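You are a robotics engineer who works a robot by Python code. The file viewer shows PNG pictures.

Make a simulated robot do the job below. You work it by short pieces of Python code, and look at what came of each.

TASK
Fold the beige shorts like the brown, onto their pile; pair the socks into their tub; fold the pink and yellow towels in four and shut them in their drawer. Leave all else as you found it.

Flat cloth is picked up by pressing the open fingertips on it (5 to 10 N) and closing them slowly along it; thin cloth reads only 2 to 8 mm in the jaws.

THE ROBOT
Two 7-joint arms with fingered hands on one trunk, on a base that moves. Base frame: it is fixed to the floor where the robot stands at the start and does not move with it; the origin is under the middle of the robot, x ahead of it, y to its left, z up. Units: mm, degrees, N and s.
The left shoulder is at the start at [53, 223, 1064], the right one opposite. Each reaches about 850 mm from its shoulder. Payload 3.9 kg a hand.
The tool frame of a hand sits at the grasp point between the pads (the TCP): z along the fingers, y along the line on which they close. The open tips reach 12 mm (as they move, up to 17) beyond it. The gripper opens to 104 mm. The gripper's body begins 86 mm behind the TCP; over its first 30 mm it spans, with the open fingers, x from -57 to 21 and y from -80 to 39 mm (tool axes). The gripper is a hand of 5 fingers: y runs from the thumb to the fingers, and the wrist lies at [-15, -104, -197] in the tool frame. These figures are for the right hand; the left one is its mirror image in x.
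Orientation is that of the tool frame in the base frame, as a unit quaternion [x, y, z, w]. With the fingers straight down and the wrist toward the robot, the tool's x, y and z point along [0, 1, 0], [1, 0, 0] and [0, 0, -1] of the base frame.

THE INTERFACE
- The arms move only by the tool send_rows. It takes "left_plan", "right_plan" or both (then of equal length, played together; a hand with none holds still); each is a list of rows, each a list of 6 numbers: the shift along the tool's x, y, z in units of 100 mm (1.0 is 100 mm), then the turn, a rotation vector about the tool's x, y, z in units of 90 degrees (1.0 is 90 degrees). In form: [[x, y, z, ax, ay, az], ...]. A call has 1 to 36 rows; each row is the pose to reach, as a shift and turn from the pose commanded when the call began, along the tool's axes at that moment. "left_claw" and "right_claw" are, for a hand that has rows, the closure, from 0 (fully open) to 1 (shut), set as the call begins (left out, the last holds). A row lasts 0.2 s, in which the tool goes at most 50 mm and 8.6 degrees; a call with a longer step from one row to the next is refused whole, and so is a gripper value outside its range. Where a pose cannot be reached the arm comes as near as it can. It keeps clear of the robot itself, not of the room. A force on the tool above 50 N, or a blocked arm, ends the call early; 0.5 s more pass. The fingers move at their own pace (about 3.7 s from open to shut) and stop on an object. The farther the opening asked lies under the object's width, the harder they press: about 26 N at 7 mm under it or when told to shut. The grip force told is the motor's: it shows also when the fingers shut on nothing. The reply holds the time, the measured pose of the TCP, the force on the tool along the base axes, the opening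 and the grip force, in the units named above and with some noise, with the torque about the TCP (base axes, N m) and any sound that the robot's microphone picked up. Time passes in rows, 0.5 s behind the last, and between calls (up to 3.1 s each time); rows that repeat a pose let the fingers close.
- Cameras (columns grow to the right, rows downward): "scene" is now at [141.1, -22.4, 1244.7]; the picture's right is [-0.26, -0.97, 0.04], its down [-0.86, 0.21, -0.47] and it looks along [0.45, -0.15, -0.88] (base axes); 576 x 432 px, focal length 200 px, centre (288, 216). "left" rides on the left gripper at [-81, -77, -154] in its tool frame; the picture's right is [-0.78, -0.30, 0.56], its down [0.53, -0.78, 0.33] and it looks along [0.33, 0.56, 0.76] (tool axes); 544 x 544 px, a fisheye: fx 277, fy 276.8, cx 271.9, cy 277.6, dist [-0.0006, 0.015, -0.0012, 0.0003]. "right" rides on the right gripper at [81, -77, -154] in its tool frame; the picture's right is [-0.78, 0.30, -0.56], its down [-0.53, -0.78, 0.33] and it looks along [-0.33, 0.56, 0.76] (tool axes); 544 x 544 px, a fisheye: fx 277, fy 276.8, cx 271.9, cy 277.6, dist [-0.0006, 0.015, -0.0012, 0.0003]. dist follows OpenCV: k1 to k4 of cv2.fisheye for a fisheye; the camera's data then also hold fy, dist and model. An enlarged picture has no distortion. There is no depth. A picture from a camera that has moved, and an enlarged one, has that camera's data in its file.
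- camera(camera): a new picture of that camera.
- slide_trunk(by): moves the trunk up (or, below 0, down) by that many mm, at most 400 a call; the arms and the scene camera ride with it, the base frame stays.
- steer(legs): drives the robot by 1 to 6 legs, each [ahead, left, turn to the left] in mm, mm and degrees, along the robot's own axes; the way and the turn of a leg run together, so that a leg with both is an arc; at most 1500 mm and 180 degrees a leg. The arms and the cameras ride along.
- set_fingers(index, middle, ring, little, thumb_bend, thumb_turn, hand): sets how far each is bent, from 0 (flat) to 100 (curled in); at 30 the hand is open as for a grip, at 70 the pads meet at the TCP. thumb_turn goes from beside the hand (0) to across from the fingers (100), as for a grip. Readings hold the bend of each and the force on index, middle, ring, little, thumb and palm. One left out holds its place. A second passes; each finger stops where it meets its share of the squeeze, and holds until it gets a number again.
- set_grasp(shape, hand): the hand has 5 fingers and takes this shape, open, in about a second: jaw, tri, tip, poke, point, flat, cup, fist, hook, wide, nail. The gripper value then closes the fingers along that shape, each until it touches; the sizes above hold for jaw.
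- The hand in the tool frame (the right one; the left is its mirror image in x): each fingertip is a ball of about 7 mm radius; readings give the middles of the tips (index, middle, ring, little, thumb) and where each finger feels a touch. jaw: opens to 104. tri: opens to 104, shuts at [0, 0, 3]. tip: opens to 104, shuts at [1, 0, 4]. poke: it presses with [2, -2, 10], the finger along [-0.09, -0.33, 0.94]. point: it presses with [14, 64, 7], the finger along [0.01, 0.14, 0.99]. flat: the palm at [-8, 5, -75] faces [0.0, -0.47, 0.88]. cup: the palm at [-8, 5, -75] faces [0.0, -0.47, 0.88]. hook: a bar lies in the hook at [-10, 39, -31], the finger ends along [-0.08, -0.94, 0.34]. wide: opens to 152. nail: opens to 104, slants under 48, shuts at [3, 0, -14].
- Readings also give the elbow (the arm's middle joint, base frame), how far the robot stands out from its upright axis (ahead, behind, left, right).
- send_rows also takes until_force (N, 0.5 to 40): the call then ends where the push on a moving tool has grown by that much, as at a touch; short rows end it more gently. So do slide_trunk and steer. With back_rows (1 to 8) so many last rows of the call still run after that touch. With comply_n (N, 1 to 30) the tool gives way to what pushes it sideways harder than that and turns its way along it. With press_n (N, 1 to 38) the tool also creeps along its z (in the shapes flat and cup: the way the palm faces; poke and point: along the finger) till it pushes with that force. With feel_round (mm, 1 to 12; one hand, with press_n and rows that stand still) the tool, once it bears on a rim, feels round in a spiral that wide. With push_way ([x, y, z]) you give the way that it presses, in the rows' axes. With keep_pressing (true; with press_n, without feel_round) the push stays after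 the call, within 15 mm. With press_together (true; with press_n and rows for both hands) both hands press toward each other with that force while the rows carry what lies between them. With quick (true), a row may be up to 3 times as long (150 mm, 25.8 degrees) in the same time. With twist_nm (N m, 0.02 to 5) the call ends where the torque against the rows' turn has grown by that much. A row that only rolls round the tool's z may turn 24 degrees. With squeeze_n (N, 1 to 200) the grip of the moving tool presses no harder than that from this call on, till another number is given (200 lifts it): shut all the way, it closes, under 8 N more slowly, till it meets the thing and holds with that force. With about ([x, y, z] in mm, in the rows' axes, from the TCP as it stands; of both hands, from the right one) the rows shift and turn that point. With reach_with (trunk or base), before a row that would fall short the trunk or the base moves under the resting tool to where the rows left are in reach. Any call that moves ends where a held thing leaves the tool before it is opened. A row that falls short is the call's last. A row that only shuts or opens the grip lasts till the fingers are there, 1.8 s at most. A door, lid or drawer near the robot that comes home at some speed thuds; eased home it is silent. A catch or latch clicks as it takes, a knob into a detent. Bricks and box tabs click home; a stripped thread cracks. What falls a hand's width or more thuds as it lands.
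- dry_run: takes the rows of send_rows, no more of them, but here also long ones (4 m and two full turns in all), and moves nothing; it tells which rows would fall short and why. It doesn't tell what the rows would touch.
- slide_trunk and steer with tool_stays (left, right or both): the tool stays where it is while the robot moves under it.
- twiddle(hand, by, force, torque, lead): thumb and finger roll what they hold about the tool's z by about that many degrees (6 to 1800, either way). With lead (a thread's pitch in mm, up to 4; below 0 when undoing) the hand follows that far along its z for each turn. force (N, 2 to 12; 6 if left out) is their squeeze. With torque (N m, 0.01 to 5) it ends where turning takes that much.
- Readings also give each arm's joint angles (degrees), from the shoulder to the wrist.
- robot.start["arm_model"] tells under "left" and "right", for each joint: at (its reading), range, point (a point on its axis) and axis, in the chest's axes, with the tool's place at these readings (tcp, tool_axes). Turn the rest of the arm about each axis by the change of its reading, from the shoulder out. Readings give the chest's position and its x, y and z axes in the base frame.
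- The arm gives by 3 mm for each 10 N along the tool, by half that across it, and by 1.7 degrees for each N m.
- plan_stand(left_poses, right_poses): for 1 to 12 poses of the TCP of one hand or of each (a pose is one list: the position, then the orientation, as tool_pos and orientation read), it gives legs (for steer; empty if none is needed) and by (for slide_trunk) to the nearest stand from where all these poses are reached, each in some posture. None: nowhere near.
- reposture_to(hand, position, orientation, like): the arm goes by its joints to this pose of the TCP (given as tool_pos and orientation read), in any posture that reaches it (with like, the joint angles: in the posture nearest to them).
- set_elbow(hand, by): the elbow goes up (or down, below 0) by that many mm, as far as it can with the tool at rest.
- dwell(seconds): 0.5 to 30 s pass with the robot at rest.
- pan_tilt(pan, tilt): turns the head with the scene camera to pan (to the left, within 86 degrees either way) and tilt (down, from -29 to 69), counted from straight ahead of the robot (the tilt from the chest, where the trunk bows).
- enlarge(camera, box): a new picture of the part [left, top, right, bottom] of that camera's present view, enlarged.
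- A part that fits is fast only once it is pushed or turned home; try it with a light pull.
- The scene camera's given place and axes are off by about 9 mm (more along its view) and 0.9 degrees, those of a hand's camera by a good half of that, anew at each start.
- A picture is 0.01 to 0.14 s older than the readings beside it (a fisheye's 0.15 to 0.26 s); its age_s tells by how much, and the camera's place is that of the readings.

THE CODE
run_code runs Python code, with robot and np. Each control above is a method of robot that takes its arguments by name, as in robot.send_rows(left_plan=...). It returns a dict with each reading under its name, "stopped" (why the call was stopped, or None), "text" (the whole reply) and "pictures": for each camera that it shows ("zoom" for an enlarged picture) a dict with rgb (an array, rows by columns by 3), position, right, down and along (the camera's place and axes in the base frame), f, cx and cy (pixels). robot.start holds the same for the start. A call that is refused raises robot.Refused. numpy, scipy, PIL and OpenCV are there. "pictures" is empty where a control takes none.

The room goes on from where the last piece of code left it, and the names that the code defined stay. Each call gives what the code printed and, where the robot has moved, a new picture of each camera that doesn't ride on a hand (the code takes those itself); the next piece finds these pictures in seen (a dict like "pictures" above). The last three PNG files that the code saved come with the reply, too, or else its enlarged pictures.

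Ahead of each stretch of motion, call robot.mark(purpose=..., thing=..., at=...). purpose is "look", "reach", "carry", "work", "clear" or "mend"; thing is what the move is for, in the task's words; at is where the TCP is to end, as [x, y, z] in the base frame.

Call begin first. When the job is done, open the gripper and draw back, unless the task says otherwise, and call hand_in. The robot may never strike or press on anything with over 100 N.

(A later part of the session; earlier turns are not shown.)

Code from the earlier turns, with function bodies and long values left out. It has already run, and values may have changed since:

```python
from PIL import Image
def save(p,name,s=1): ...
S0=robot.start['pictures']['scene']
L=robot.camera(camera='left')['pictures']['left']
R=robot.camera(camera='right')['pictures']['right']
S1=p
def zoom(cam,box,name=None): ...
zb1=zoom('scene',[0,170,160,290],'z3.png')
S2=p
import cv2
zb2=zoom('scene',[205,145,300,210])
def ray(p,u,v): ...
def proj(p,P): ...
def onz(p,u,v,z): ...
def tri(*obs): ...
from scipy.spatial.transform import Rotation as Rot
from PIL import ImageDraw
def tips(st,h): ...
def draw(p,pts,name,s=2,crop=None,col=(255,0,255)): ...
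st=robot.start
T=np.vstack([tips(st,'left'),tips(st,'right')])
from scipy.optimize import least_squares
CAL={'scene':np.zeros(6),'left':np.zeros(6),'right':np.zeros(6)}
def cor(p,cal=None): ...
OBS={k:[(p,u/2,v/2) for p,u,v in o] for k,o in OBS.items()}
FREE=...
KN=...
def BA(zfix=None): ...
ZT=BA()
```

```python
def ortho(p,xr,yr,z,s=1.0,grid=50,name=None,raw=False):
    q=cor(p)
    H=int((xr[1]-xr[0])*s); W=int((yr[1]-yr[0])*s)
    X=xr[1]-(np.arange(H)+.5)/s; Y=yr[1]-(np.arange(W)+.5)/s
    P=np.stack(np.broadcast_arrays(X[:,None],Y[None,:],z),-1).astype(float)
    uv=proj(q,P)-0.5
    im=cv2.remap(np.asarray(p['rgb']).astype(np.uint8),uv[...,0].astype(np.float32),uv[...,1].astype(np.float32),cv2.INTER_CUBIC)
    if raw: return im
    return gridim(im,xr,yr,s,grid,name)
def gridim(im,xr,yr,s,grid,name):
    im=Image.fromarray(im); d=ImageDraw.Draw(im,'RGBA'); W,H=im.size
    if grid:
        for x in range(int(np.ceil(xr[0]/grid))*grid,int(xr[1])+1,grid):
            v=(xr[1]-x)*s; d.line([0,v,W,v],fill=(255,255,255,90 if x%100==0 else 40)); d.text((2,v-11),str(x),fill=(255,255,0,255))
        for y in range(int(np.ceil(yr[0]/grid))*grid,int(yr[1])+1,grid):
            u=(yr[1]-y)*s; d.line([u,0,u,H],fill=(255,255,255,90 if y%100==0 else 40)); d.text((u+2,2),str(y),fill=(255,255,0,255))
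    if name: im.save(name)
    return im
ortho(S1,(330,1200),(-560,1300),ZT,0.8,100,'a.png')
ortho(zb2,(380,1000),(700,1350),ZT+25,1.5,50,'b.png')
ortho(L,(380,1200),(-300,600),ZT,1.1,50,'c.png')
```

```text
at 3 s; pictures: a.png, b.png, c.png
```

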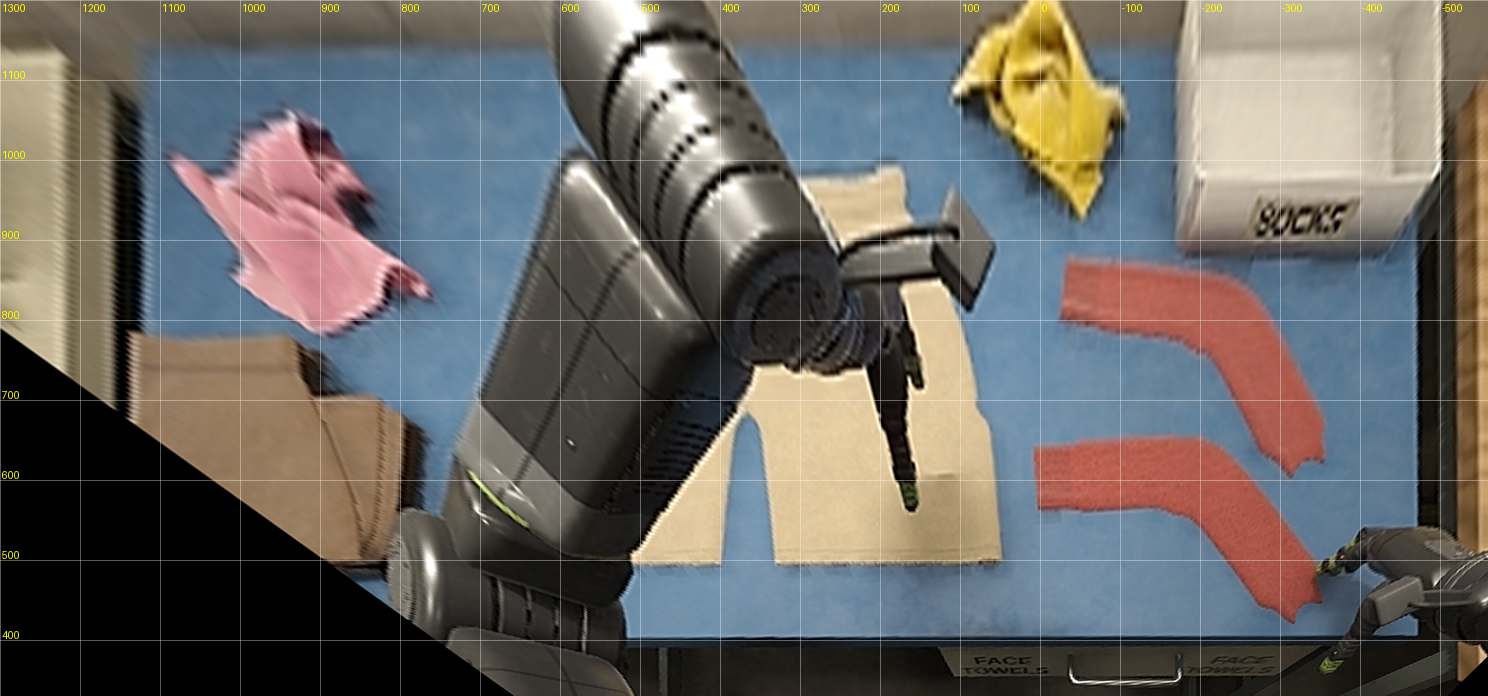

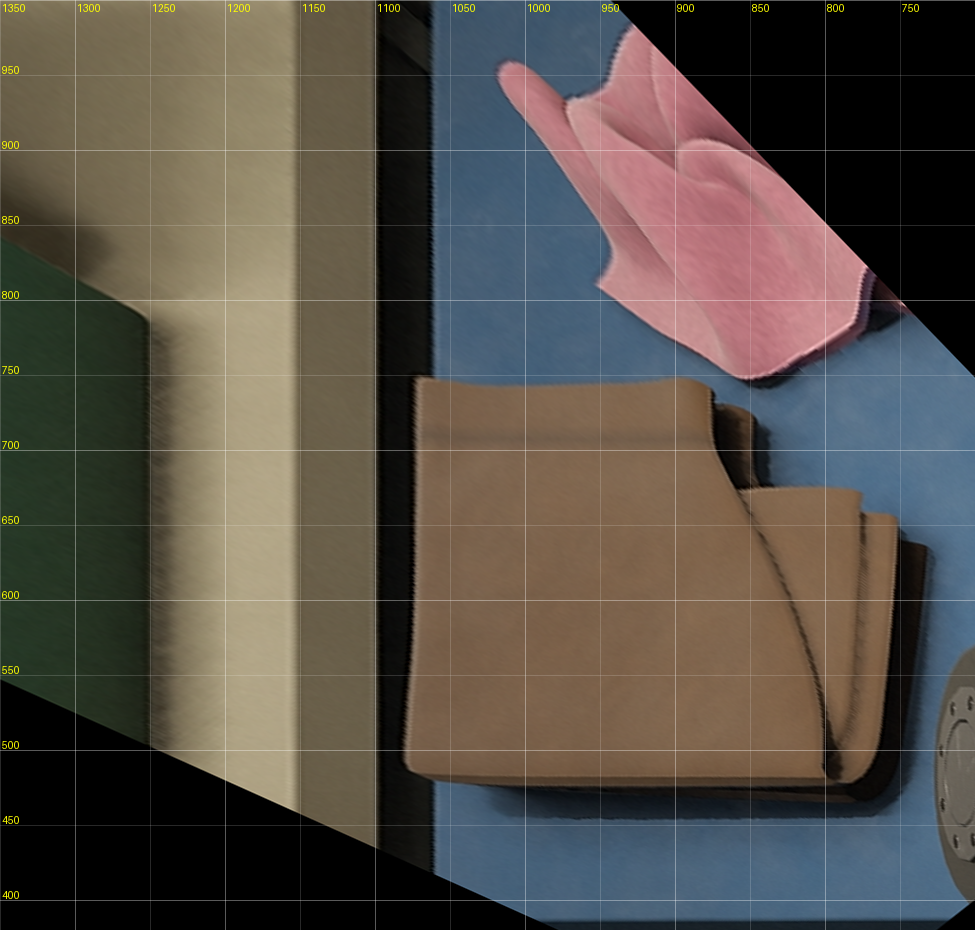

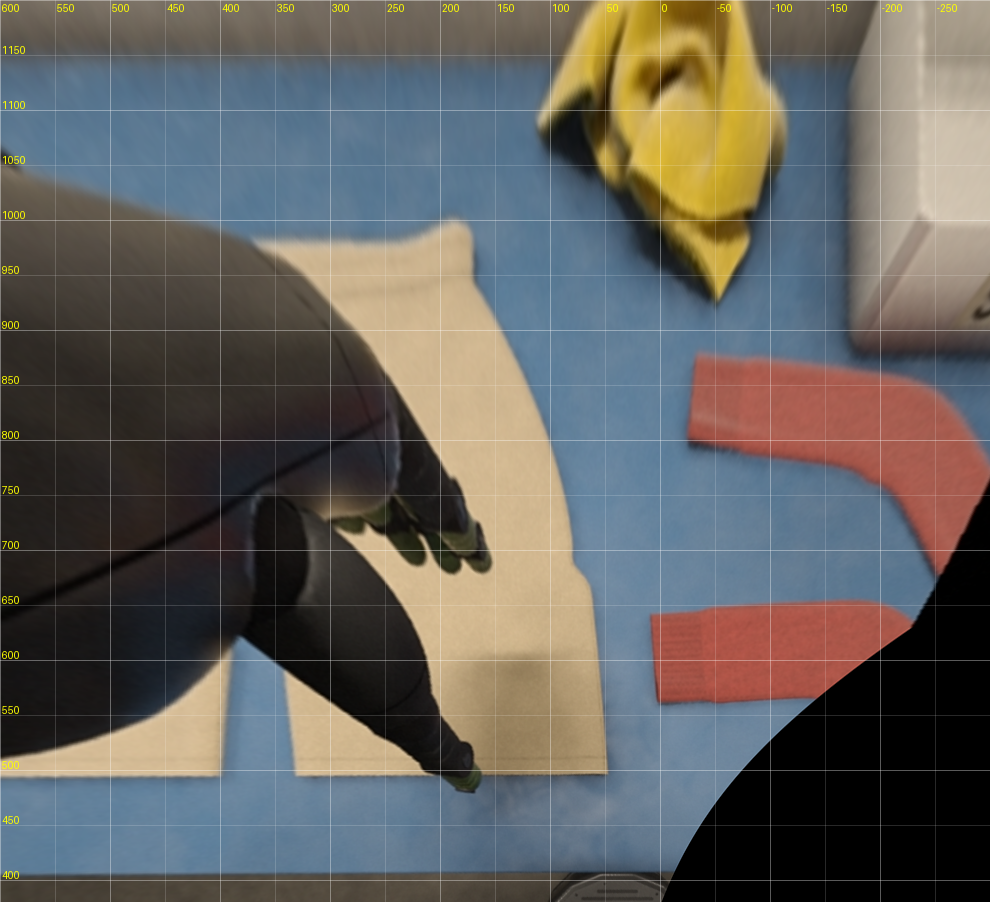

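```python
R0=np.array([[0,1,0],[1,0,0],[0,0,-1]],float).T
def ori(yaw=0,pitch=0,roll=0):
    # yaw about world z; pitch>0: fingers point forward (along tool y); roll about tool y (deg)
    return Rot.from_euler('z',yaw,degrees=True).as_matrix()@R0@Rot.from_euler('x',-pitch,degrees=True).as_matrix()@Rot.from_euler('y',roll,degrees=True).as_matrix()
def quat(M): return Rot.from_matrix(M).as_quat().tolist()
print(ori(0,30)[:,2], ori(0,0,20)[:,2])
for x in (800,900,950,1000,1050,1100,1150,1250):
    try:
        r=robot.plan_stand(left_poses=[[x,525,830]+quat(ori())])
        print(x,r['text'][:300])
    except Exception as e: print(x,e)
print(tri((cor(S0),456/2,703/2),(cor(L),886/2,1040/2)))
for u,v in((432,738),(665,662),(555,583),(470,630),(620,600)): print([onz(cor(S0),u/2,v/2,z).round() for z in(100,200,300)])
print('legs',[onz(cor(S0),u/2,v/2,0).round() for u,v in((655,503),(705,503),(124,640),(50,662))])
print('legs',[onz(cor(S2),u/2,v/2,0).round() for u,v in((442,475),(358,422))],[onz(cor(S1),u/2,v/2,0).round() for u,v in((170,775),(105,770),(783,838))])
```

```text
[ 0.5        0.        -0.8660254] [ 0.          0.34202014 -0.93969262]
800 legs: [[225.0, 75.0, 0.0]]
by: 0.0
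900 legs: [[300.0, 75.0, 0.0]]
by: 0.0
950 legs: [[300.0, 225.0, 0.0]]
by: 0.0
1000 legs: [[300.0, 225.0, 0.0], [0.0, 0.0, -15.0]]
by: 0.0
1050 legs: [[300.0, 300.0, 0.0], [0.0, 0.0, -30.0]]
by: 0.0
1100 legs: [[300.0, 300.0, 0.0], [0.0, 0.0, -30.0]]
by: 0.0
1150 legs: [[300.0, 300.0, 0.0], [0.0, 0.0, -30.0]]
by: 0.0
1250 legs: None
by: None
(array([ 78.3, 198.4, 246.9]), [1.1, 1.1])
[array([ 18., 291., 100.]), array([ 28., 264., 200.]), array([ 38., 236., 300.])]
[array([  15., -284.,  100.]), array([  25., -262.,  200.]), array([  36., -239.,  300.])]
[array([269., -62., 100.]), array([258., -59., 200.]), array([246., -56., 300.])]
[array([216., 175., 100.]), array([209., 158., 200.]), array([202., 140., 300.])]
[array([ 182., -219.,  100.]), array([ 178., -203.,  200.]), array([ 174., -186.,  300.])]
legs [array([ 435., -440.,    0.]), array([ 393., -601.,    0.]), array([ 440., 1073.,    0.]), array([ 434., 1237.,    0.])]
legs [array([ 555., 1702.,    0.]), array([ 435., 2596.,    0.])] [array([ 435., 1076.,    0.]), array([ 433., 1254.,    0.]), array([ 429., -442.,    0.])]
at 3 s; pictures: scene
```

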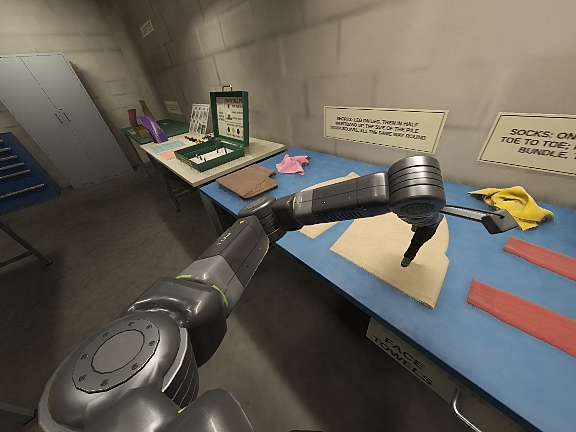

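```python
for P in ([500,1300,900],[500,1600,900],[-200,200,900],[-400,200,900],[1100,-300,900],[1100,900,830],[950,1000,830],[1200,200,900]):
    r=robot.plan_stand(left_poses=[P+quat(ori())]); print(P,r['text'].replace('\n',' '))
AM=robot.start['arm_model']
def fk(h,q,full=False):
    m=AM[h]; Rr=np.eye(3); t=np.zeros(3); pts=[]; axs=[]
    for i in range(7):
        p=Rr@np.array(m['point'][i])+t; a=Rr@np.array(m['axis'][i]); a/=np.linalg.norm(a)
        pts.append(p); axs.append(a)
        Q=Rot.from_rotvec(a*np.radians(q[i]-m['at'][i])).as_matrix()
        Rr=Q@Rr; t=Q@(t-p)+p
    P=Rr@np.array(m['tcp'])+t; M=Rr@np.array(m['tool_axes']).T
    return (P,M,np.array(pts),np.array(axs)) if full else (P,M)
C0=np.array(st['chest position']); CA=np.array(st['chest axes']).T
for h in('left','right'):
    P,M,pts,axs=fk(h,AM[h]['at'],True)
    print(h,C0+CA@P,(C0+pts@CA.T).round())
    P,M,pts,axs=fk(h,[90 if h=='left' else 90,0,0,2,0,0,0],True); print(pts.round(),P.round(),M.round(2))
```

```text
[500, 1300, 900] legs: [[225.0, 600.0, 0.0]] by: 0.0
[500, 1600, 900] legs: [[75.0, 975.0, 0.0]] by: 0.0
[-200, 200, 900] legs: [] by: 0.0
[-400, 200, 900] legs: [[-75.0, 0.0, 0.0]] by: 0.0
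[1100, -300, 900] legs: [[225.0, -225.0, 0.0], [0.0, 0.0, -60.0]] by: 0.0
[1100, 900, 830] legs: [[375.0, 675.0, 0.0], [0.0, 0.0, -30.0]] by: 200.0
[950, 1000, 830] legs: [[300.0, 675.0, 0.0]] by: 0.0
[1200, 200, 900] legs: None by: None
left [543.15076 126.26884 928.13112] [[  53.  154. 1064.]
 [  53.  223. 1064.]
 [ 131.  279. 1045.]
 [ 326.  396. 1006.]
 [ 375.  319. 1043.]
 [ 439.  141. 1125.]
 [ 472.  141. 1081.]]
[[ 39. 155.   0.]
 [ 39. 224.   0.]
 [137. 224.   0.]
 [366. 224.  21.]
 [464. 224.   4.]
 [669. 224.  12.]
 [724. 224.  14.]] [891. 209. -16.] [[ 0.    0.57  0.82]
 [ 1.    0.   -0.  ]
 [-0.    0.82 -0.57]]
right [ 417.38456 -344.55232  844.45098] [[  53. -153. 1064.]
 [  53. -223. 1064.]
 [  54. -320. 1046.]
 [  77. -545. 1003.]
 [ 162. -495. 1014.]
 [ 313. -359. 1042.]
 [ 346. -359.  998.]]
[[  39. -152.    1.]
 [  39. -222.    1.]
 [ 137. -222.    1.]
 [ 366. -222.   21.]
 [ 464. -222.    4.]
 [ 669. -222.   12.]
 [ 724. -222.   14.]] [ 891. -207.  -15.] [[ 0.    0.57  0.82]
 [ 1.    0.   -0.  ]
 [-0.    0.82 -0.57]]
at 3 s; pictures: scene
```

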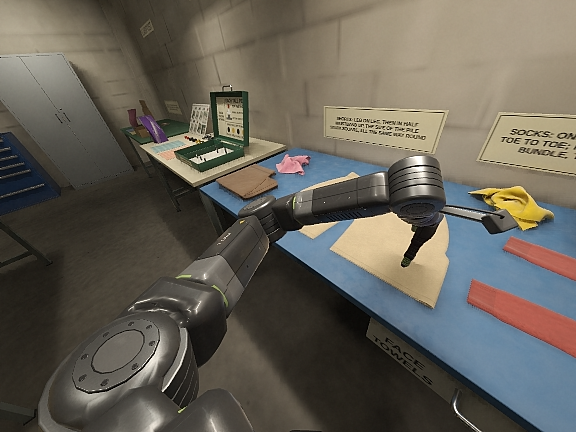

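```python
def zoom(cam,box,name=None,s=1):
    p=robot.enlarge(camera=cam,box=[float(b) for b in box])['pictures']['zoom']; p['cam']=cam
    if name: save(p,name,s)
    return p
z=zoom('left',[200,120,360,280],'a.png',1.6)
z=zoom('right',[160,190,320,350],'b.png',1.6)
z=zoom('scene',[290,165,380,245],'c.png',1.6)
```

```text
at 3 s; pictures: a.png, b.png, c.png
```

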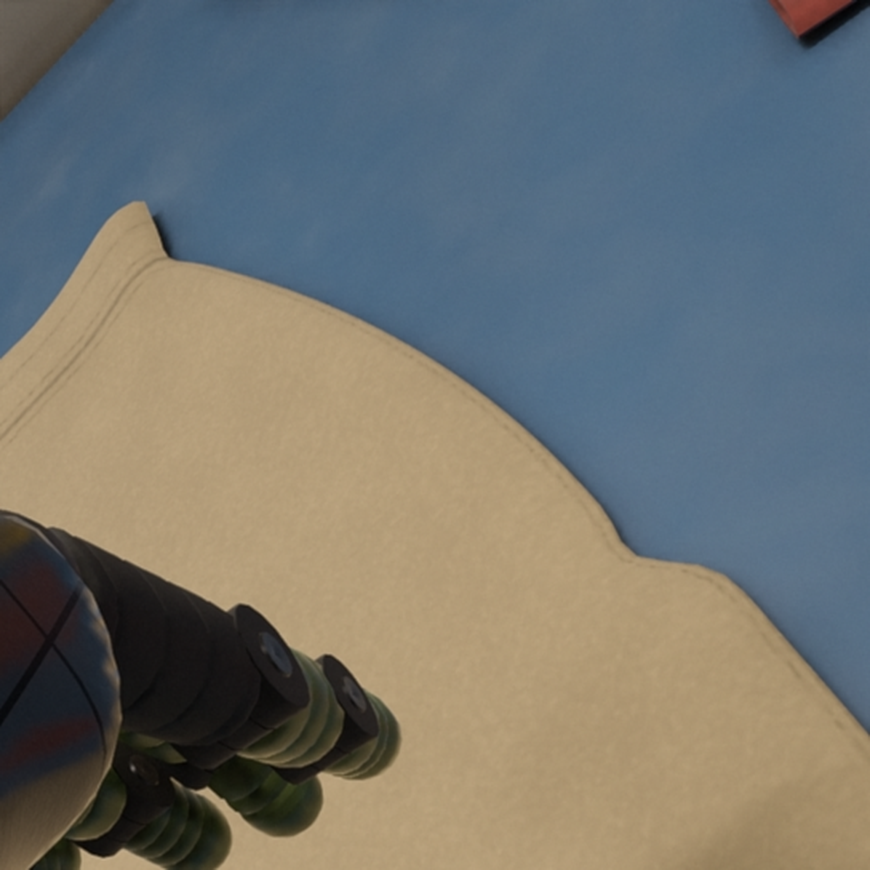

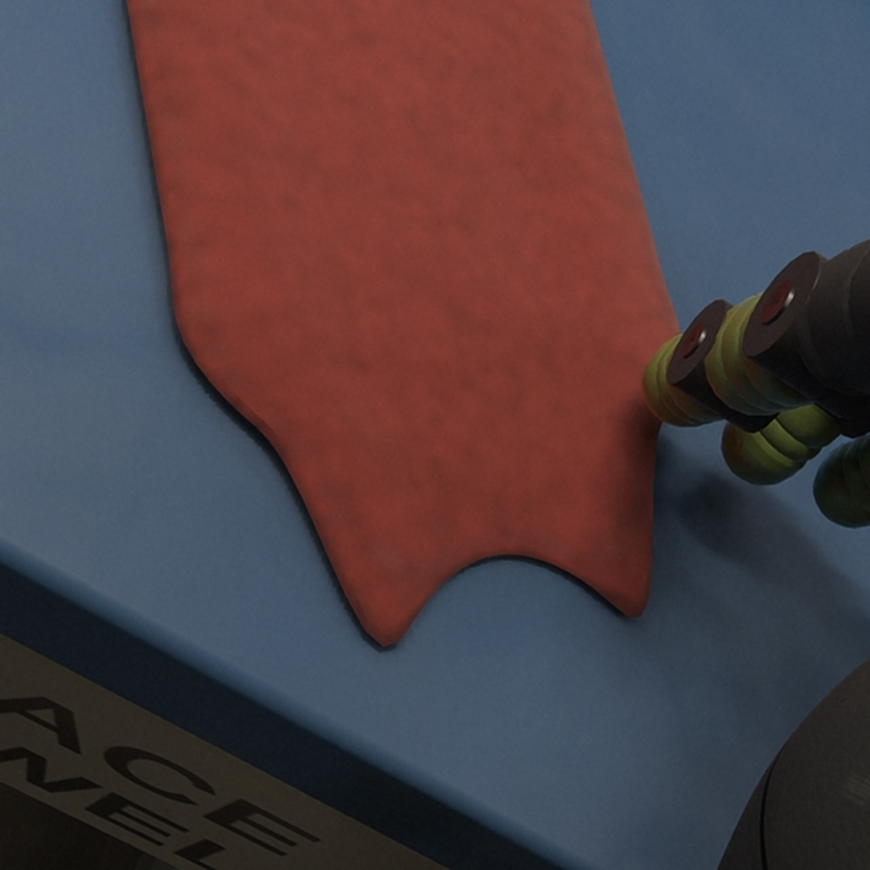

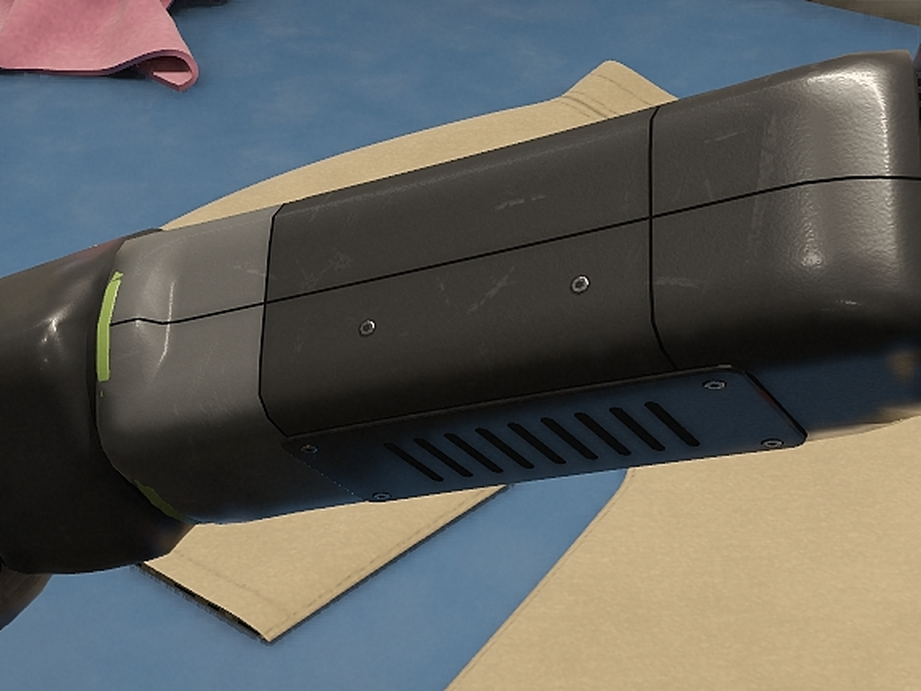

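```python
ST=dict(robot.start)
def upd(r):
    global ST
    for k,v in r.items():
        if k not in('pictures',): ST[k]=v
    return r
def brief(r=None,hs=('left','right')):
    r=r or ST
    print('t',r['time'],'stopped',r['stopped'],'base',r['robot x, y, heading'],'chest',r['chest position'])
    for h in hs:
        print(' ',h,r[h+'_tool_pos'],'F',r[h+'_wrist_force'],'gap',r[h+'_finger_gap'],'grip',r[h+'_grip_force'],'ff',r[h+'_finger forces'],'q',np.round(r[h+'_joint angles']).astype(int).tolist())
    extra=[l for l in r['text'].split('\n') if l.split(':')[0] not in robot.start]
    if extra: print('  ',extra)
def cam(c='scene',name=None,s=2):
    r=robot.camera(camera=c); p=r['pictures'][c]; p['cam']=c
    if name: save(p,name,s)
    return p
robot.mark(purpose="reach", thing="beige shorts", at=[544,125,1117])
r=upd(robot.slide_trunk(by=190)); brief(r); print(r['chest axes'],r['trunk travel left (down, up)'],r['stands out'])
r=upd(robot.pan_tilt(pan=0,tilt=52))
print(robot.plan_stand(left_poses=[[1150,400,900]+quat(ori())])['text'])
print(robot.plan_stand(left_poses=[[1050,600,830]+quat(ori())])['text'])
```

```text
t 5.7 stopped None base [-1.2, -2.3, 0.1] chest [-28.2, -1.5, 1262.4]
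  left [545.0, 125.2, 1116.2] F [0.1, -0.2, 0.1] gap 103.6 grip 0.1 ff [0.0, 0.1, 0.0, 0.0, 0.0, 0.0] q [65, 25, -45, 99, 38, -101, 46]
  right [418.3, -345.8, 1032.2] F [0.2, 0.1, 0.0] gap 103.7 grip 0.0 ff [0.1, 0.0, 0.0, 0.1, 0.1, 0.0] q [30, 75, -29, 124, -124, 70, -137]
[[1.0, 0.0, -0.0024], [0.0, 1.0, 0.0012], [0.0024, -0.0012, 1.0]] [-377.0, 15.0] [620.0, 310.0, 420.0, 610.0]
legs: [[375.0, 225.0, 0.0], [0.0, 0.0, -30.0]]
by: 0.0
legs: [[300.0, 300.0, 0.0], [0.0, 0.0, -30.0]]
by: -200.0
at 7 s; pictures: scene
```

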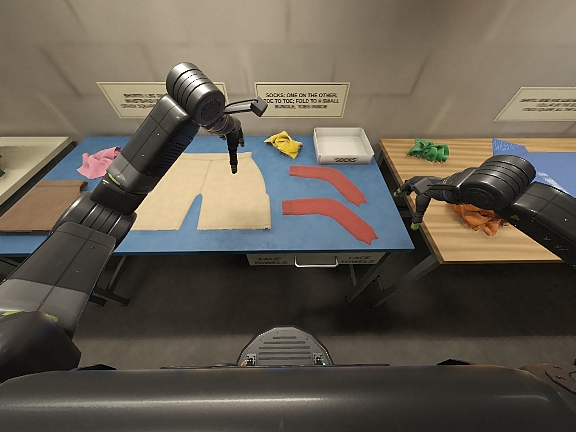

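```python
zs=zoom('scene',[100,120,300,260]); ortho(zs,(400,1150),(-100,800),ZT,1.2,50,'a.png')
def pose(h):
    return np.array(ST[h+'_tool_pos'],float),Rot.from_quat(ST[h+'_orientation']).as_matrix()
def rows_for(h,poses,start=None):
    P0,M0=start or pose(h)
    return [list(map(float,np.r_[M0.T@(np.asarray(P)-P0)/100,Rot.from_matrix(M0.T@M).as_rotvec()/(np.pi/2)])) for P,M in poses]
def rebase(poses,base):
    # poses as they'd be seen from the present stand if the robot stood at base
    bx,by,bh=ST['robot x, y, heading']
    Q=Rot.from_euler('z',bh-base[2],degrees=True).as_matrix()
    return [(Q@(np.asarray(P,float)-[base[0],base[1],0])+[bx,by,0],Q@M) for P,M in poses]
def dry(left=None,right=None,base=None,show=True):
    kw={}
    for h,ps in(('left',left),('right',right)):
        if ps: kw[h+'_plan']=rows_for(h,rebase(ps,base) if base else ps)
    r=robot.dry_run(**kw)
    if show: print(r['text'])
    return r
def arc(y0,y1,x,z0,hh,n,yaw0,yaw1):
    out=[]
    for s in np.linspace(0,1,n):
        a=np.pi*s
        out.append((np.array([x,(y0+y1)/2+(y0-y1)/2*np.cos(a),z0+hh*np.sin(a)]),ori(yaw0+(yaw1-yaw0)*s)))
    return out
for base in ([370,450,0],[370,400,0],[350,480,0]):
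    print(base)
    la=arc(640,82,560,835,200,9,-80,-80); ra=arc(535,187,920,835,125,9,70,70)
    r=dry([(la[0][0]+[0,0,100],la[0][1])]+la,[(ra[0][0]+[0,0,100],ra[0][1])]+ra,base)
print(r.keys())
```

```text
[370, 450, 0]
left hand would fall short: row 1, 4, 5, 6, 7, 8, 9, 10 (row 1: joint 4 at its end (1 is at the shoulder); short by 41.0 mm and 8.0 degrees; no clear posture reaches the last pose from here; it does with the base -71.0 mm ahead and -71.0 to the left; with reach_with the robot looks for a place from which the rows are in reach)
right hand would fall short: row 1, 2, 3, 4, 5, 6, 7, 8, 9, 10 (row 1: joint 7 at its end (1 is at the shoulder); short by 89.0 mm and 14.0 degrees; another posture of the arm reaches the last pose; with reach_with the robot looks for a place from which the rows are in reach)
left fingertips at the last pose, as now bent (base frame): [[191.0, -426.0, 832.0], [208.0, -424.0, 831.0], [225.0, -422.0, 835.0], [240.0, -417.0, 854.0], [177.0, -310.0, 834.0]]
right fingertips at the last pose, as now bent (base frame): [[562.0, -206.0, 833.0], [578.0, -211.0, 832.0], [594.0, -217.0, 836.0], [608.0, -224.0, 855.0], [528.0, -318.0, 834.0]]
[370, 400, 0]
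left hand would fall short: row 4, 5, 6, 7, 8, 9, 10 (row 4: joint 4 at its end (1 is at the shoulder); short by 63.0 mm and 0.0 degrees; no clear posture reaches the last pose from here; it does with the base -71.0 mm ahead and -71.0 to the left; it does with the tool turned by [-15.0, -3.0, 0.0] degrees about the base axes; with reach_with the robot looks for a place from which the rows are in reach)
right hand would fall short: row 1, 2, 3, 4, 5, 6, 7, 8, 9, 10 (row 1: joint 7 at its end (1 is at the shoulder); short by 88.0 mm and 12.0 degrees; another posture of the arm reaches the last pose; with reach_with the robot looks for a place from which the rows are in reach)
left fingertips at the last pose, as now bent (base frame): [[191.0, -376.0, 832.0], [208.0, -374.0, 831.0], [225.0, -372.0, 835.0], [240.0, -367.0, 854.0], [177.0, -260.0, 834.0]]
right fingertips at the last pose, as now bent (base frame): [[562.0, -156.0, 833.0], [578.0, -161.0, 832.0], [594.0, -167.0, 836.0], [607.0, -174.0, 855.0], [528.0, -268.0, 834.0]]
[350, 480, 0]
left hand would fall short: row 4, 5, 6, 9, 10 (row 4: joint 4 at its end (1 is at the shoulder); short by 56.0 mm and 0.0 degrees; no clear posture reaches the last pose from here; it does with the base -71.0 mm ahead and -71.0 to the left and the trunk moved by -150.0; with reach_with the robot looks for a place from which the rows are in reach)
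right hand would fall short: row 1, 2, 3, 4, 5, 6, 7, 8, 9, 10 (row 1: joint 7 at its end (1 is at the shoulder); short by 109.0 mm and 18.0 degrees; another posture of the arm reaches the last pose; with reach_with the robot looks for a place from which the rows are in reach)
left fingertips at the last pose, as now bent (base frame): [[212.0, -456.0, 832.0], [228.0, -454.0, 831.0], [245.0, -452.0, 835.0], [260.0, -447.0, 854.0], [197.0, -340.0, 833.0]]
right fingertips at the last pose, as now bent (base frame): [[582.0, -236.0, 833.0], [598.0, -241.0, 832.0], [614.0, -247.0, 836.0], [628.0, -254.0, 855.0], [548.0, -348.0, 834.0]]
dict_keys(['stopped', 'text', 'left hand would fall short', 'right hand would fall short', 'left fingertips at the last pose, as now bent (base frame)', 'right fingertips at the last pose, as now bent (base frame)', 'pictures'])
at 7 s; pictures: scene, a.png
```

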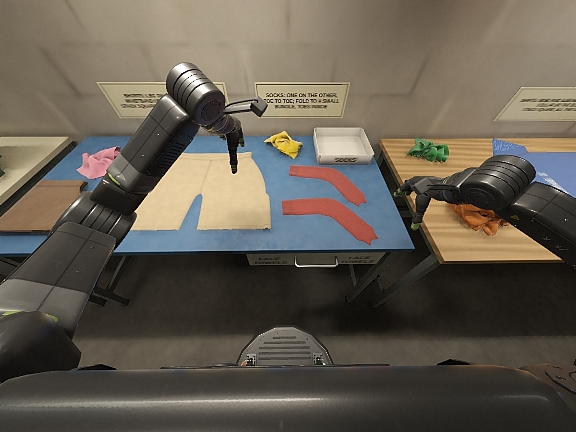

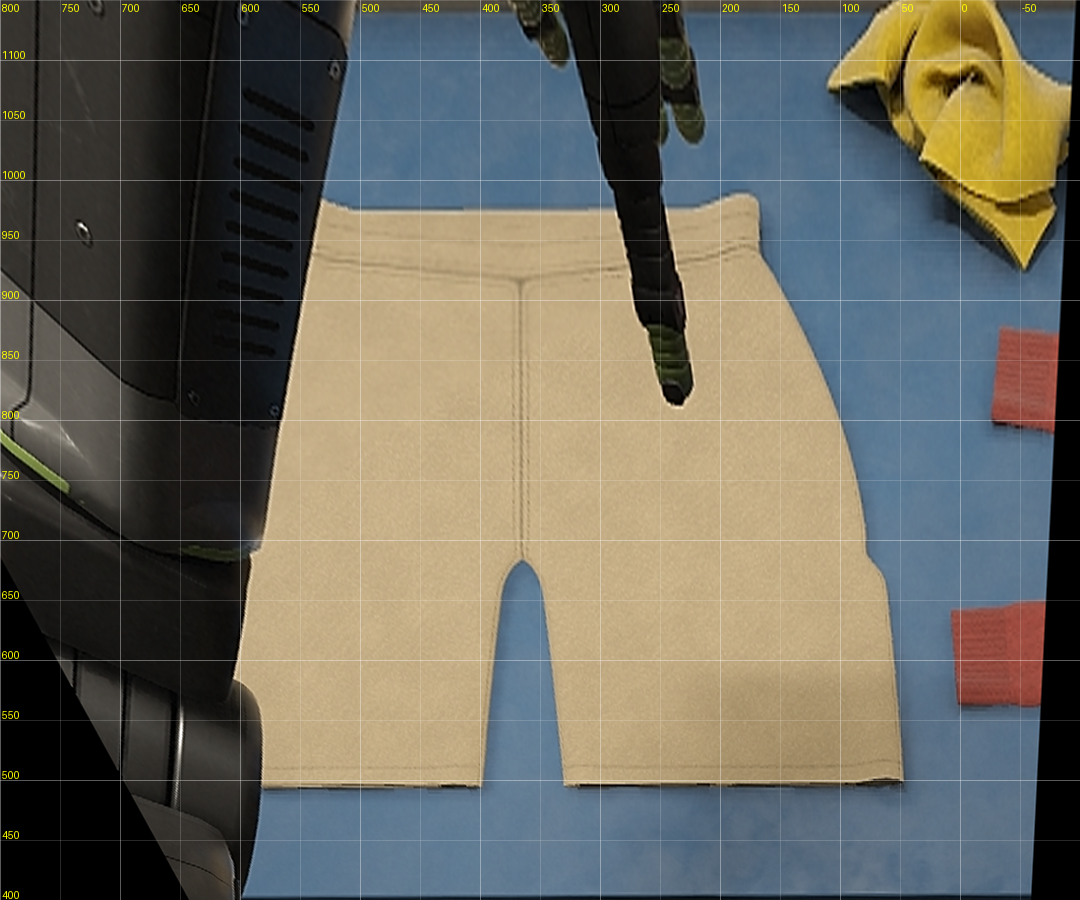

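```python
LIM={h:np.array(AM[h]['range']) for h in('left','right')}
def chest(base=None):
    C=np.array(ST['chest position'],float); A=np.array(ST['chest axes']).T
    if base is None: return C,A
    bx,by,bh=ST['robot x, y, heading']
    Q=Rot.from_euler('z',base[2]-bh,degrees=True).as_matrix()
    return Q@(C-[bx,by,0])+[base[0],base[1],0],Q@A
def rodr(a,t):
    K=np.array([[0,-a[2],a[1]],[a[2],0,-a[0]],[-a[1],a[0],0]]); return np.eye(3)+np.sin(t)*K+(1-np.cos(t))*K@K
_AM={h:(np.array(AM[h]['point']),np.array(AM[h]['axis'])/np.linalg.norm(AM[h]['axis'],axis=1)[:,None],np.array(AM[h]['at']),np.array(AM[h]['tcp']),Rot.from_matrix(np.array(AM[h]['tool_axes']).T).as_matrix()) for h in AM}
def fk(h,q,full=False):
    pt,ax,at,tcp,ta=_AM[h]; Rr=np.eye(3); t=np.zeros(3); pts=np.zeros((7,3)); axs=np.zeros((7,3))
    for i in range(7):
        p=Rr@pt[i]+t; a=Rr@ax[i]; pts[i]=p; axs[i]=a
        Q=rodr(a,np.radians(q[i]-at[i])); Rr=Q@Rr; t=Q@(t-p)+p
    return (Rr@tcp+t,Rr@ta,pts,axs) if full else (Rr@tcp+t,Rr@ta)
def ik(h,P,M,q0,base=None,ch=None,it=40,null=0.15):
    C,A=ch or chest(base); Pc=A.T@(np.asarray(P)-C); Mc=A.T@M; q=np.array(q0,float); lo,hi=LIM[h].T; mid=(lo+hi)/2; hw=(hi-lo)/2
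    for k in range(it):
        p,m,pts,axs=fk(h,q,True)
        e=np.r_[(Pc-p)/200,Rot.from_matrix(Mc@m.T).as_rotvec()]
        J=np.vstack([np.cross(axs,p-pts).T/200,axs.T])
        Ji=J.T@np.linalg.inv(J@J.T+1e-3*np.eye(6))
        g=-((q-mid)/hw)**3*null*(k<it-6)
        dq=Ji@e+(np.eye(7)-Ji@J)@g
        dq*=min(1,0.3/max(np.abs(dq).max(),1e-9))
        q=np.clip(q+np.degrees(dq),lo+1,hi-1)
    p,m,pts,axs=fk(h,q,True)
    err=np.linalg.norm(Pc-p)+3*np.degrees(np.linalg.norm(Rot.from_matrix(Mc@m.T).as_rotvec()))
    return q,err,C+pts@A.T
def caps(h,pts,P,M):
    sx=1 if h=='right' else -1
    T=lambda v:np.asarray(P)+M@(np.array(v,float)*[sx,1,1])
    return [(pts[1],pts[3],60),(pts[3],pts[5],52),(pts[5],T([-15,-45,-110]),50),(T([-15,-20,-90]),T([-15,0,-30]),45),(T([20,-77,-154]),T([81,-77,-154]),28)]
def segd(a,b,c,d):
    t=np.linspace(0,1,9)[:,None]; X=a+(b-a)*t; Y=c+(d-c)*t
    return np.linalg.norm(X[:,None]-Y[None],axis=-1).min()
def clear2(cl,cr): return min(segd(a,b,c,d)-r-s for a,b,r in cl for c,d,s in cr)
def sim(Ls,Rs,base=None,ql=None,qr=None,verbose=True,ch=None):
    q={'left':np.array(ql if ql is not None else ST['left_joint angles']),'right':np.array(qr if qr is not None else ST['right_joint angles'])}
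    out=[]
    for i in range(max(len(Ls or []),len(Rs or []))):
        cs={}; s=''; worst=0; mg=999
        for h,ps in(('left',Ls),('right',Rs)):
            if not ps: continue
            q[h],e,pts=ik(h,*ps[i],q[h],base,ch); cs[h]=caps(h,pts,*ps[i])
            m=np.minimum(q[h]-LIM[h][:,0],LIM[h][:,1]-q[h]).min(); mg=min(mg,m); worst=max(worst,e)
            s+=f"{h[0]} e{e:.0f} q{q[h].round().astype(int).tolist()} el{pts[3].round().astype(int).tolist()} "
        c=clear2(cs['left'],cs['right']) if len(cs)==2 else 999
        if verbose: print(i,s,'clr',round(c))
        out.append((worst,mg,c))
    o=np.array(out); return o[:,0].max().round(1),o[:,1].min().round(1),o[:,2].min().round()
qN=[40,50,-30,100,45,-80,40]
print(ik('right',*pose('right'),qN)[:2])
for base in ([300,450,0],[330,450,0],[300,420,10],[330,420,10]):
    la=arc(640,90,560,835,130,7,-75,-75); ra=arc(535,195,915,835,100,7,60,60)
    print(base,sim(la,ra,base,qN,qN,verbose=base[0]==330))
```

```text
(array([ 32.45802223,  76.31314168, -32.5774559 , 123.48452096,
        55.79390357, -68.97674731,  43.62462211]), np.float64(9.363590298139752e-13))
[300, 450, 0] (np.float64(117.3), np.float64(1.0), np.float64(-0.0))
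0 l e0 q[7, 68, -50, 127, 64, -40, -30] el[372, 973, 1128] r e0 q[58, -8, -56, 31, 64, -48, -37] el[621, 288, 1101]  clr 217
1 l e0 q[16, 66, -51, 138, 60, -51, -16] el[396, 969, 1127] r e0 q[59, 1, -59, 47, 64, -54, -27] el[629, 240, 1105]  clr 206
2 l e0 q[36, 46, -64, 142, 50, -69, 7] el[492, 896, 1072] r e0 q[60, 12, -59, 59, 68, -60, -26] el[628, 178, 1111]  clr 187
3 l e0 q[54, 18, -82, 129, 43, -75, 29] el[601, 756, 1079] r e0 q[59, 22, -55, 66, 73, -63, -31] el[612, 119, 1113]  clr 156
4 l e0 q[57, -6, -88, 105, 40, -71, 32] el[614, 622, 1087] r e0 q[56, 29, -50, 64, 78, -65, -42] el[590, 81, 1108]  clr 63
5 l e3 q[47, -22, -86, 78, 33, -65, 22] el[559, 533, 1062] r e0 q[52, 31, -44, 56, 80, -66, -54] el[577, 72, 1096]  clr 19
6 l e109 q[37, -22, -85, 60, 27, -55, 13] el[522, 534, 1028] r e0 q[49, 27, -38, 45, 78, -65, -66] el[577, 90, 1081]  clr 34
[330, 450, 0] (np.float64(108.7), np.float64(1.0), np.float64(19.0))
[300, 420, 10] (np.float64(131.7), np.float64(1.0), np.float64(43.0))
0 l e0 q[15, 60, -50, 120, 74, -51, -45] el[314, 926, 1097] r e0 q[54, 5, -57, 47, 59, -48, -22] el[649, 241, 1080]  clr 217
1 l e0 q[25, 60, -53, 130, 71, -57, -30] el[341, 930, 1106] r e0 q[56, 12, -58, 59, 59, -55, -16] el[659, 202, 1092]  clr 206
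2 l e0 q[42, 43, -66, 136, 60, -67, -4] el[436, 882, 1080] r e0 q[57, 23, -57, 71, 64, -59, -15] el[659, 141, 1102]  clr 187
3 l e0 q[56, 17, -83, 127, 49, -72, 19] el[552, 763, 1085] r e0 q[54, 34, -54, 77, 71, -61, -20] el[640, 78, 1109]  clr 172
4 l e0 q[56, -8, -89, 106, 43, -70, 25] el[577, 628, 1084] r e0 q[49, 42, -48, 77, 77, -61, -31] el[612, 33, 1108]  clr 85
5 l e25 q[43, -22, -88, 81, 35, -66, 15] el[527, 539, 1047] r e0 q[43, 44, -41, 72, 81, -61, -44] el[591, 18, 1095]  clr 57
6 l e115 q[31, -22, -86, 64, 27, -58, 4] el[479, 531, 1010] r e0 q[38, 41, -36, 63, 81, -60, -53] el[583, 31, 1072]  clr 57
[330, 420, 10] (np.float64(114.8), np.float64(1.0), np.float64(57.0))
at 7 s; pictures: none, as the robot has not moved
```

```python
res=[]
for bx in (320,350,370):
  for by in (290,330,370):
    for bh in (-10,0,10):
      for yl in (-60,-80):
        la=arc(620,141,575,835,130,5,yl,yl); ra=arc(524,239,910,835,100,5,65,80)
        res.append(((bx,by,bh,yl),sim(la,ra,[bx,by,bh],qN,qN,verbose=False)))
for k,v in sorted(res,key=lambda t:(t[1][0]>1,t[1][0]*(t[1][0]>1),-t[1][1]))[:12]: print(k,[float(x) for x in v])
res=[]
for bx in (320,350,370):
  for by in (360,400,440):
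    for bh in (-10,0,10):
      for yr in (60,80):
        ra=arc(620,141,575,835,130,5,yr,yr); la=arc(524,239,910,835,100,5,-80,-65)
        res.append(((bx,by,bh,yr),sim(la,ra,[bx,by,bh],qN,qN,verbose=False)))
for k,v in sorted(res,key=lambda t:(t[1][0]>1,t[1][0]*(t[1][0]>1),-t[1][1]))[:12]: print(k,[float(x) for x in v])
```

```text
(350, 370, 10, -80) [0.0, 11.1, 98.0]
(320, 370, 10, -80) [0.0, 10.9, 81.0]
(320, 370, 10, -60) [0.0, 10.2, 76.0]
(350, 330, 10, -80) [0.0, 8.6, 119.0]
(370, 370, 10, -80) [0.0, 7.6, 106.0]
(350, 370, 10, -60) [0.0, 5.1, 90.0]
(370, 330, 10, -80) [0.0, 5.0, 129.0]
(370, 290, 10, -80) [0.0, 3.5, 145.0]
(350, 370, 0, -80) [0.0, 2.8, 78.0]
(350, 330, 10, -60) [0.0, 2.6, 113.0]
(370, 370, 10, -60) [0.0, 1.9, 97.0]
(370, 370, 0, -80) [0.0, 1.4, 90.0]
(320, 400, -10, 80) [0.0, 12.9, 88.0]
(350, 400, -10, 80) [0.0, 10.1, 105.0]
(320, 400, -10, 60) [0.0, 9.6, 84.0]
(350, 440, -10, 80) [0.0, 8.0, 122.0]
(370, 360, -10, 80) [0.0, 7.1, 89.0]
(350, 360, -10, 80) [0.0, 6.8, 82.0]
(370, 400, -10, 80) [0.0, 6.6, 112.0]
(320, 360, -10, 80) [0.0, 5.8, 68.0]
(320, 360, -10, 60) [0.0, 5.4, 61.0]
(350, 400, -10, 60) [0.0, 4.5, 97.0]
(350, 360, -10, 60) [0.0, 4.3, 74.0]
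(370, 440, -10, 80) [0.0, 4.3, 133.0]
at 7 s; pictures: none, as the robot has not moved
```

```python
def leg_to(x,y,hd,arcmode=True):
    bx,by,bh=ST['robot x, y, heading']; dt=hd-bh
    a=np.radians(bh+(dt/2 if arcmode else 0)); d=np.array([x-bx,y-by]); v=np.array([np.cos(a)*d[0]+np.sin(a)*d[1],-np.sin(a)*d[0]+np.cos(a)*d[1]])
    if arcmode: v/=np.sinc(dt/360)
    return [float(v[0]),float(v[1]),float(dt)]
robot.mark(purpose="reach", thing="beige shorts", at=[889,428,1116])
lg=leg_to(330,400,-10); print(lg)
r=upd(robot.steer(legs=[lg])); brief(r)
zs=zoom('scene',[88,40,488,340]); ortho(zs,(400,1150),(-100,1150),ZT,1.0,50,'a.png')
```

```text
[295.63436796393296, 429.934058169208, -10.1]
t 10.9 stopped None base [334.6, 405.3, -10.3] chest [307.3, 409.2, 1262.5]
  left [893.9, 429.3, 1116.5] F [-0.1, 0.2, -0.4] gap 103.6 grip 0.1 ff [0.0, 0.0, 0.0, 0.0, 0.1, 0.1] q [65, 25, -45, 99, 38, -101, 46]
  right [683.4, -10.5, 1033.1] F [0.1, 0.0, -0.3] gap 103.7 grip 0.1 ff [0.0, 0.1, 0.0, 0.0, 0.0, 0.1] q [30, 75, -29, 124, -124, 70, -137]
at 11 s; pictures: scene, a.png
```

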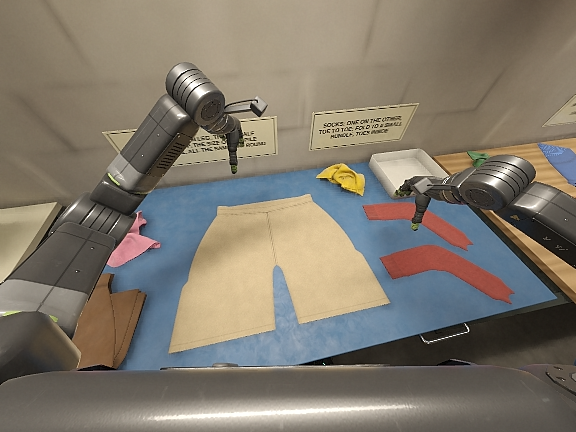

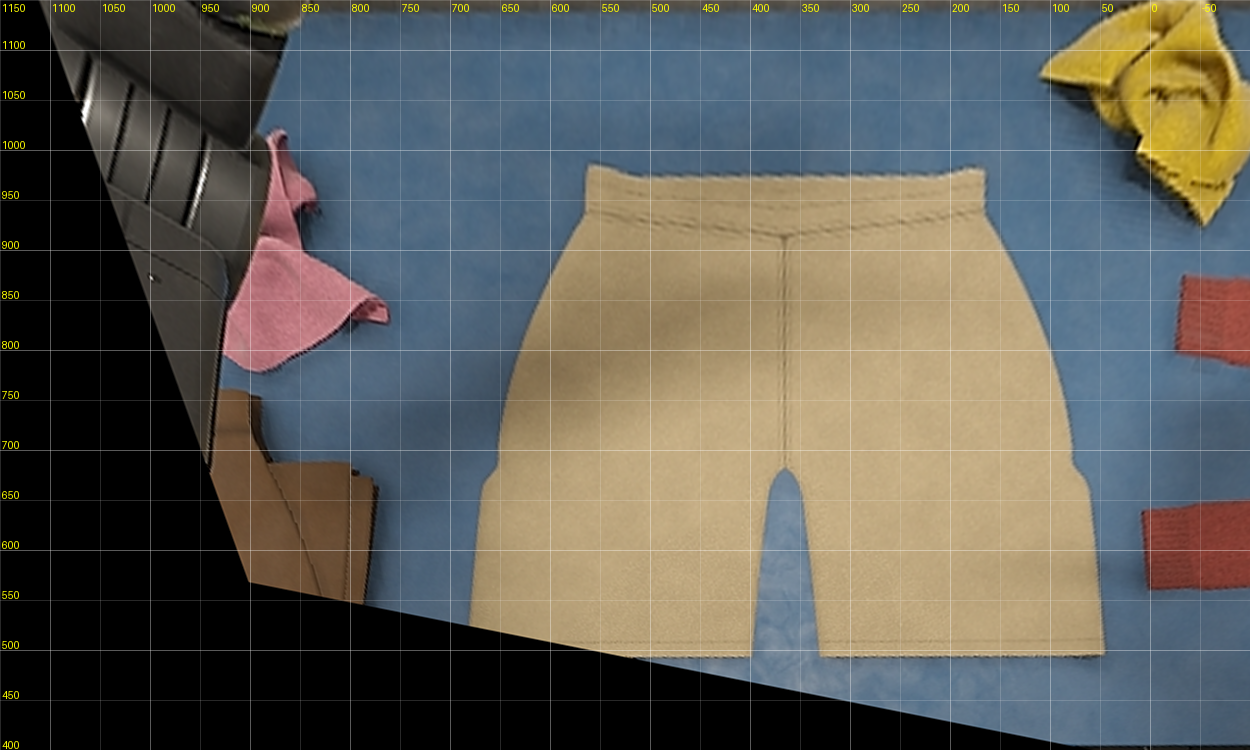

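```python
zb3=zoom('scene',[60,262,200,367],'a.png',2)
zp=zoom('scene',[90,195,190,270],'b.png',1.5)
zy=zoom('scene',[300,150,380,210],'c.png',1.5)
```

```text
at 11 s; pictures: a.png, b.png, c.png
```

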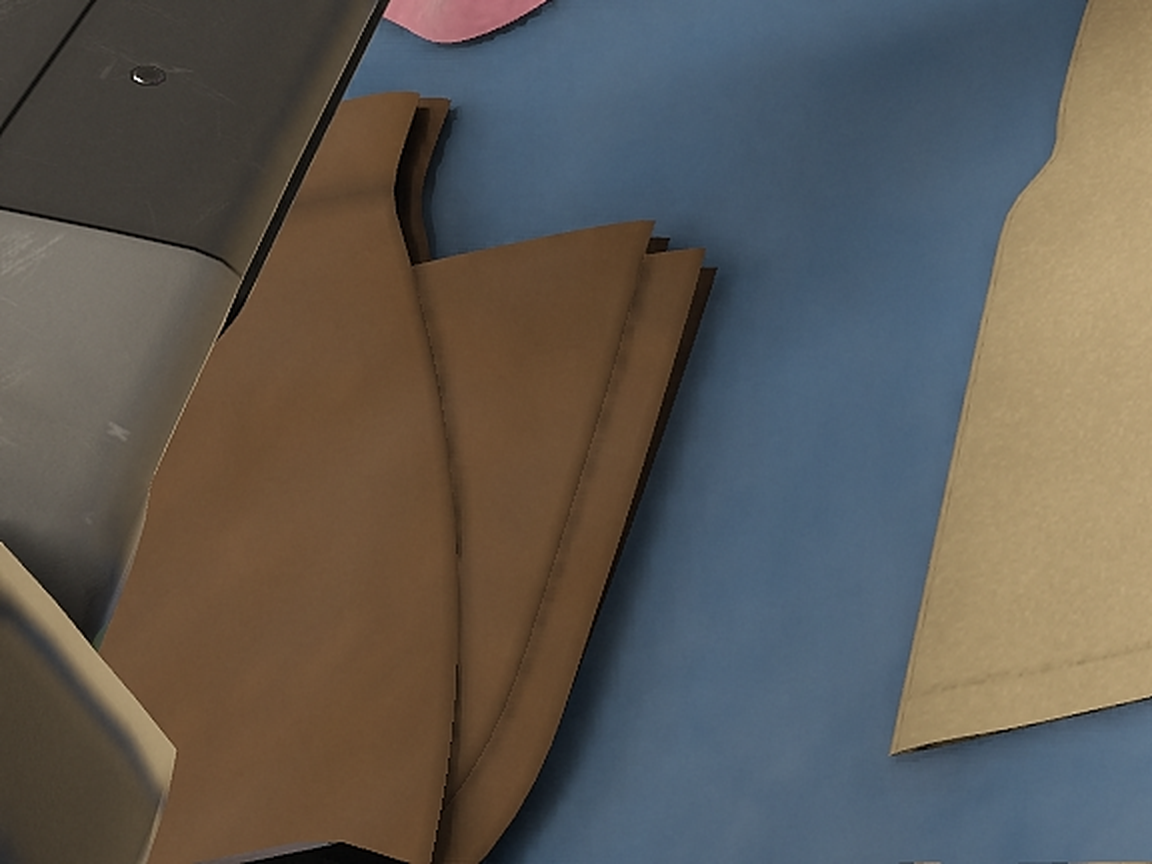

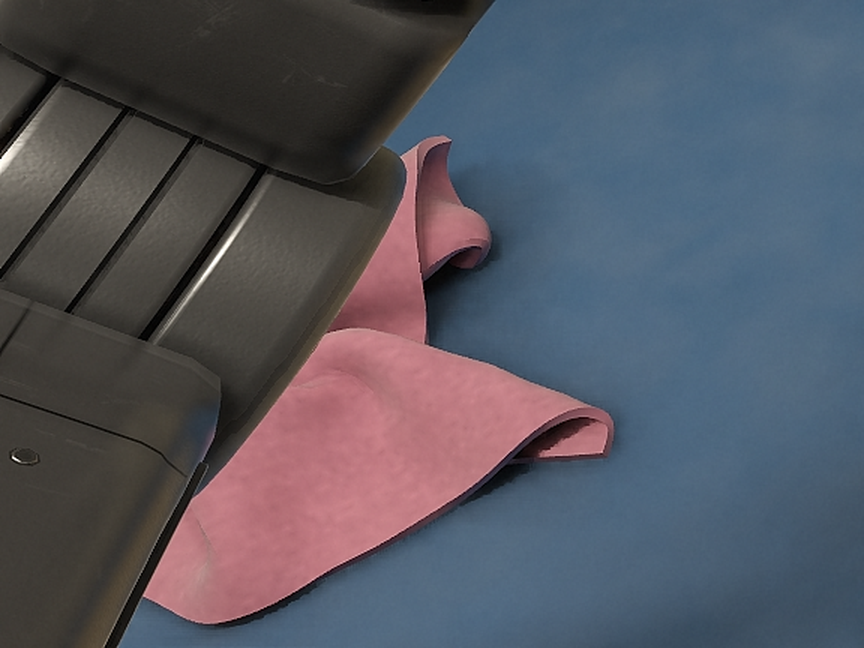

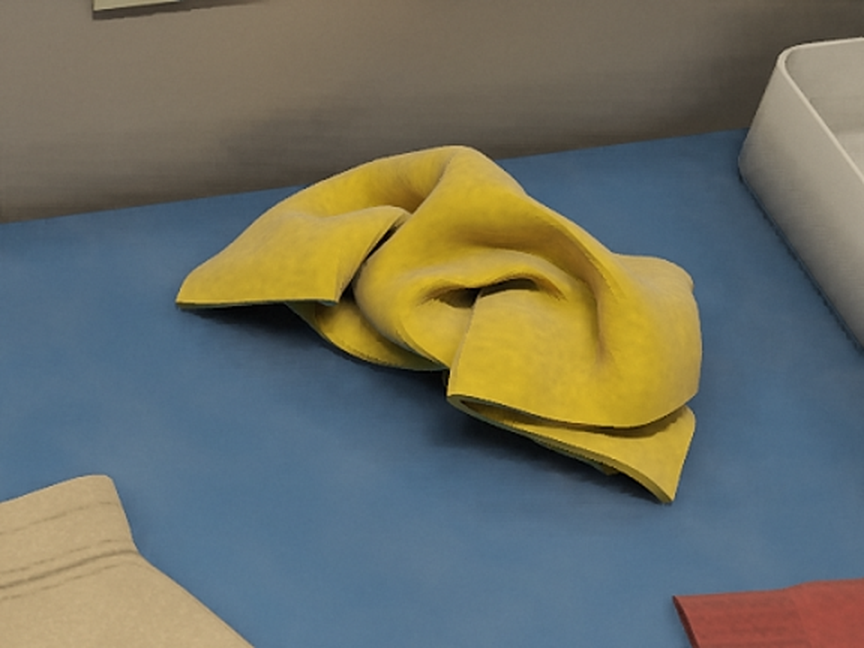

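```python
for n,a,b in(('waist top',(857,362),(419,93)),('waist low',(866,392),(451,100)),('hem top1',(886,481),(655,220)),('hem top2',(892,514),(705,248)),('hem low',(890,548),(718,267))):
    print(n,tri((cor(zb2),a[0]/2,a[1]/2),(cor(zb3),b[0]/2,b[1]/2)))
for z in (840,845):
    print(z,[onz(cor(zb2),u/2,v/2,z).round() for u,v in((615,265),(133,462),(462,662))])
Rpre=(np.array([600,330,1000.]),ori(55))
Lpre=(np.array([910,528,900.]),ori(-78))
print(sim([pose('left')],[Rpre],None,None,qN))
qr,e,_=ik('right',*Rpre,qN); print(qr,e)
```

```text
waist top (array([747.9, 885.3, 841.7]), [0.8, 0.8])
waist low (array([750.6, 885. , 826.1]), [0.3, 0.3])
hem top1 (array([678.5, 784.8, 841.8]), [0.5, 0.5])
hem top2 (array([665.8, 767.1, 837.7]), [0.3, 0.3])
hem low (array([664.4, 770.3, 821.8]), [0.5, 0.5])
840 [array([ 757., 1085.,  840.]), array([ 493., 1092.,  840.]), array([488., 810., 840.])]
845 [array([ 750., 1074.,  845.]), array([ 489., 1080.,  845.]), array([484., 802., 845.])]
0 l e0 q[82, 34, -69, 99, 53, -88, 59] el[692, 736, 1228] r e0 q[53, 39, -68, 139, 53, -74, 25] el[483, -46, 1111]  clr 202
(np.float64(0.0), np.float64(5.4), np.float64(202.0))
[ 53.49727728  39.42803383 -68.3561286  138.57456023  53.3983005
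 -74.11023504  24.54180957] 1.7166723254361782e-12
at 11 s; pictures: none, as the robot has not moved
```

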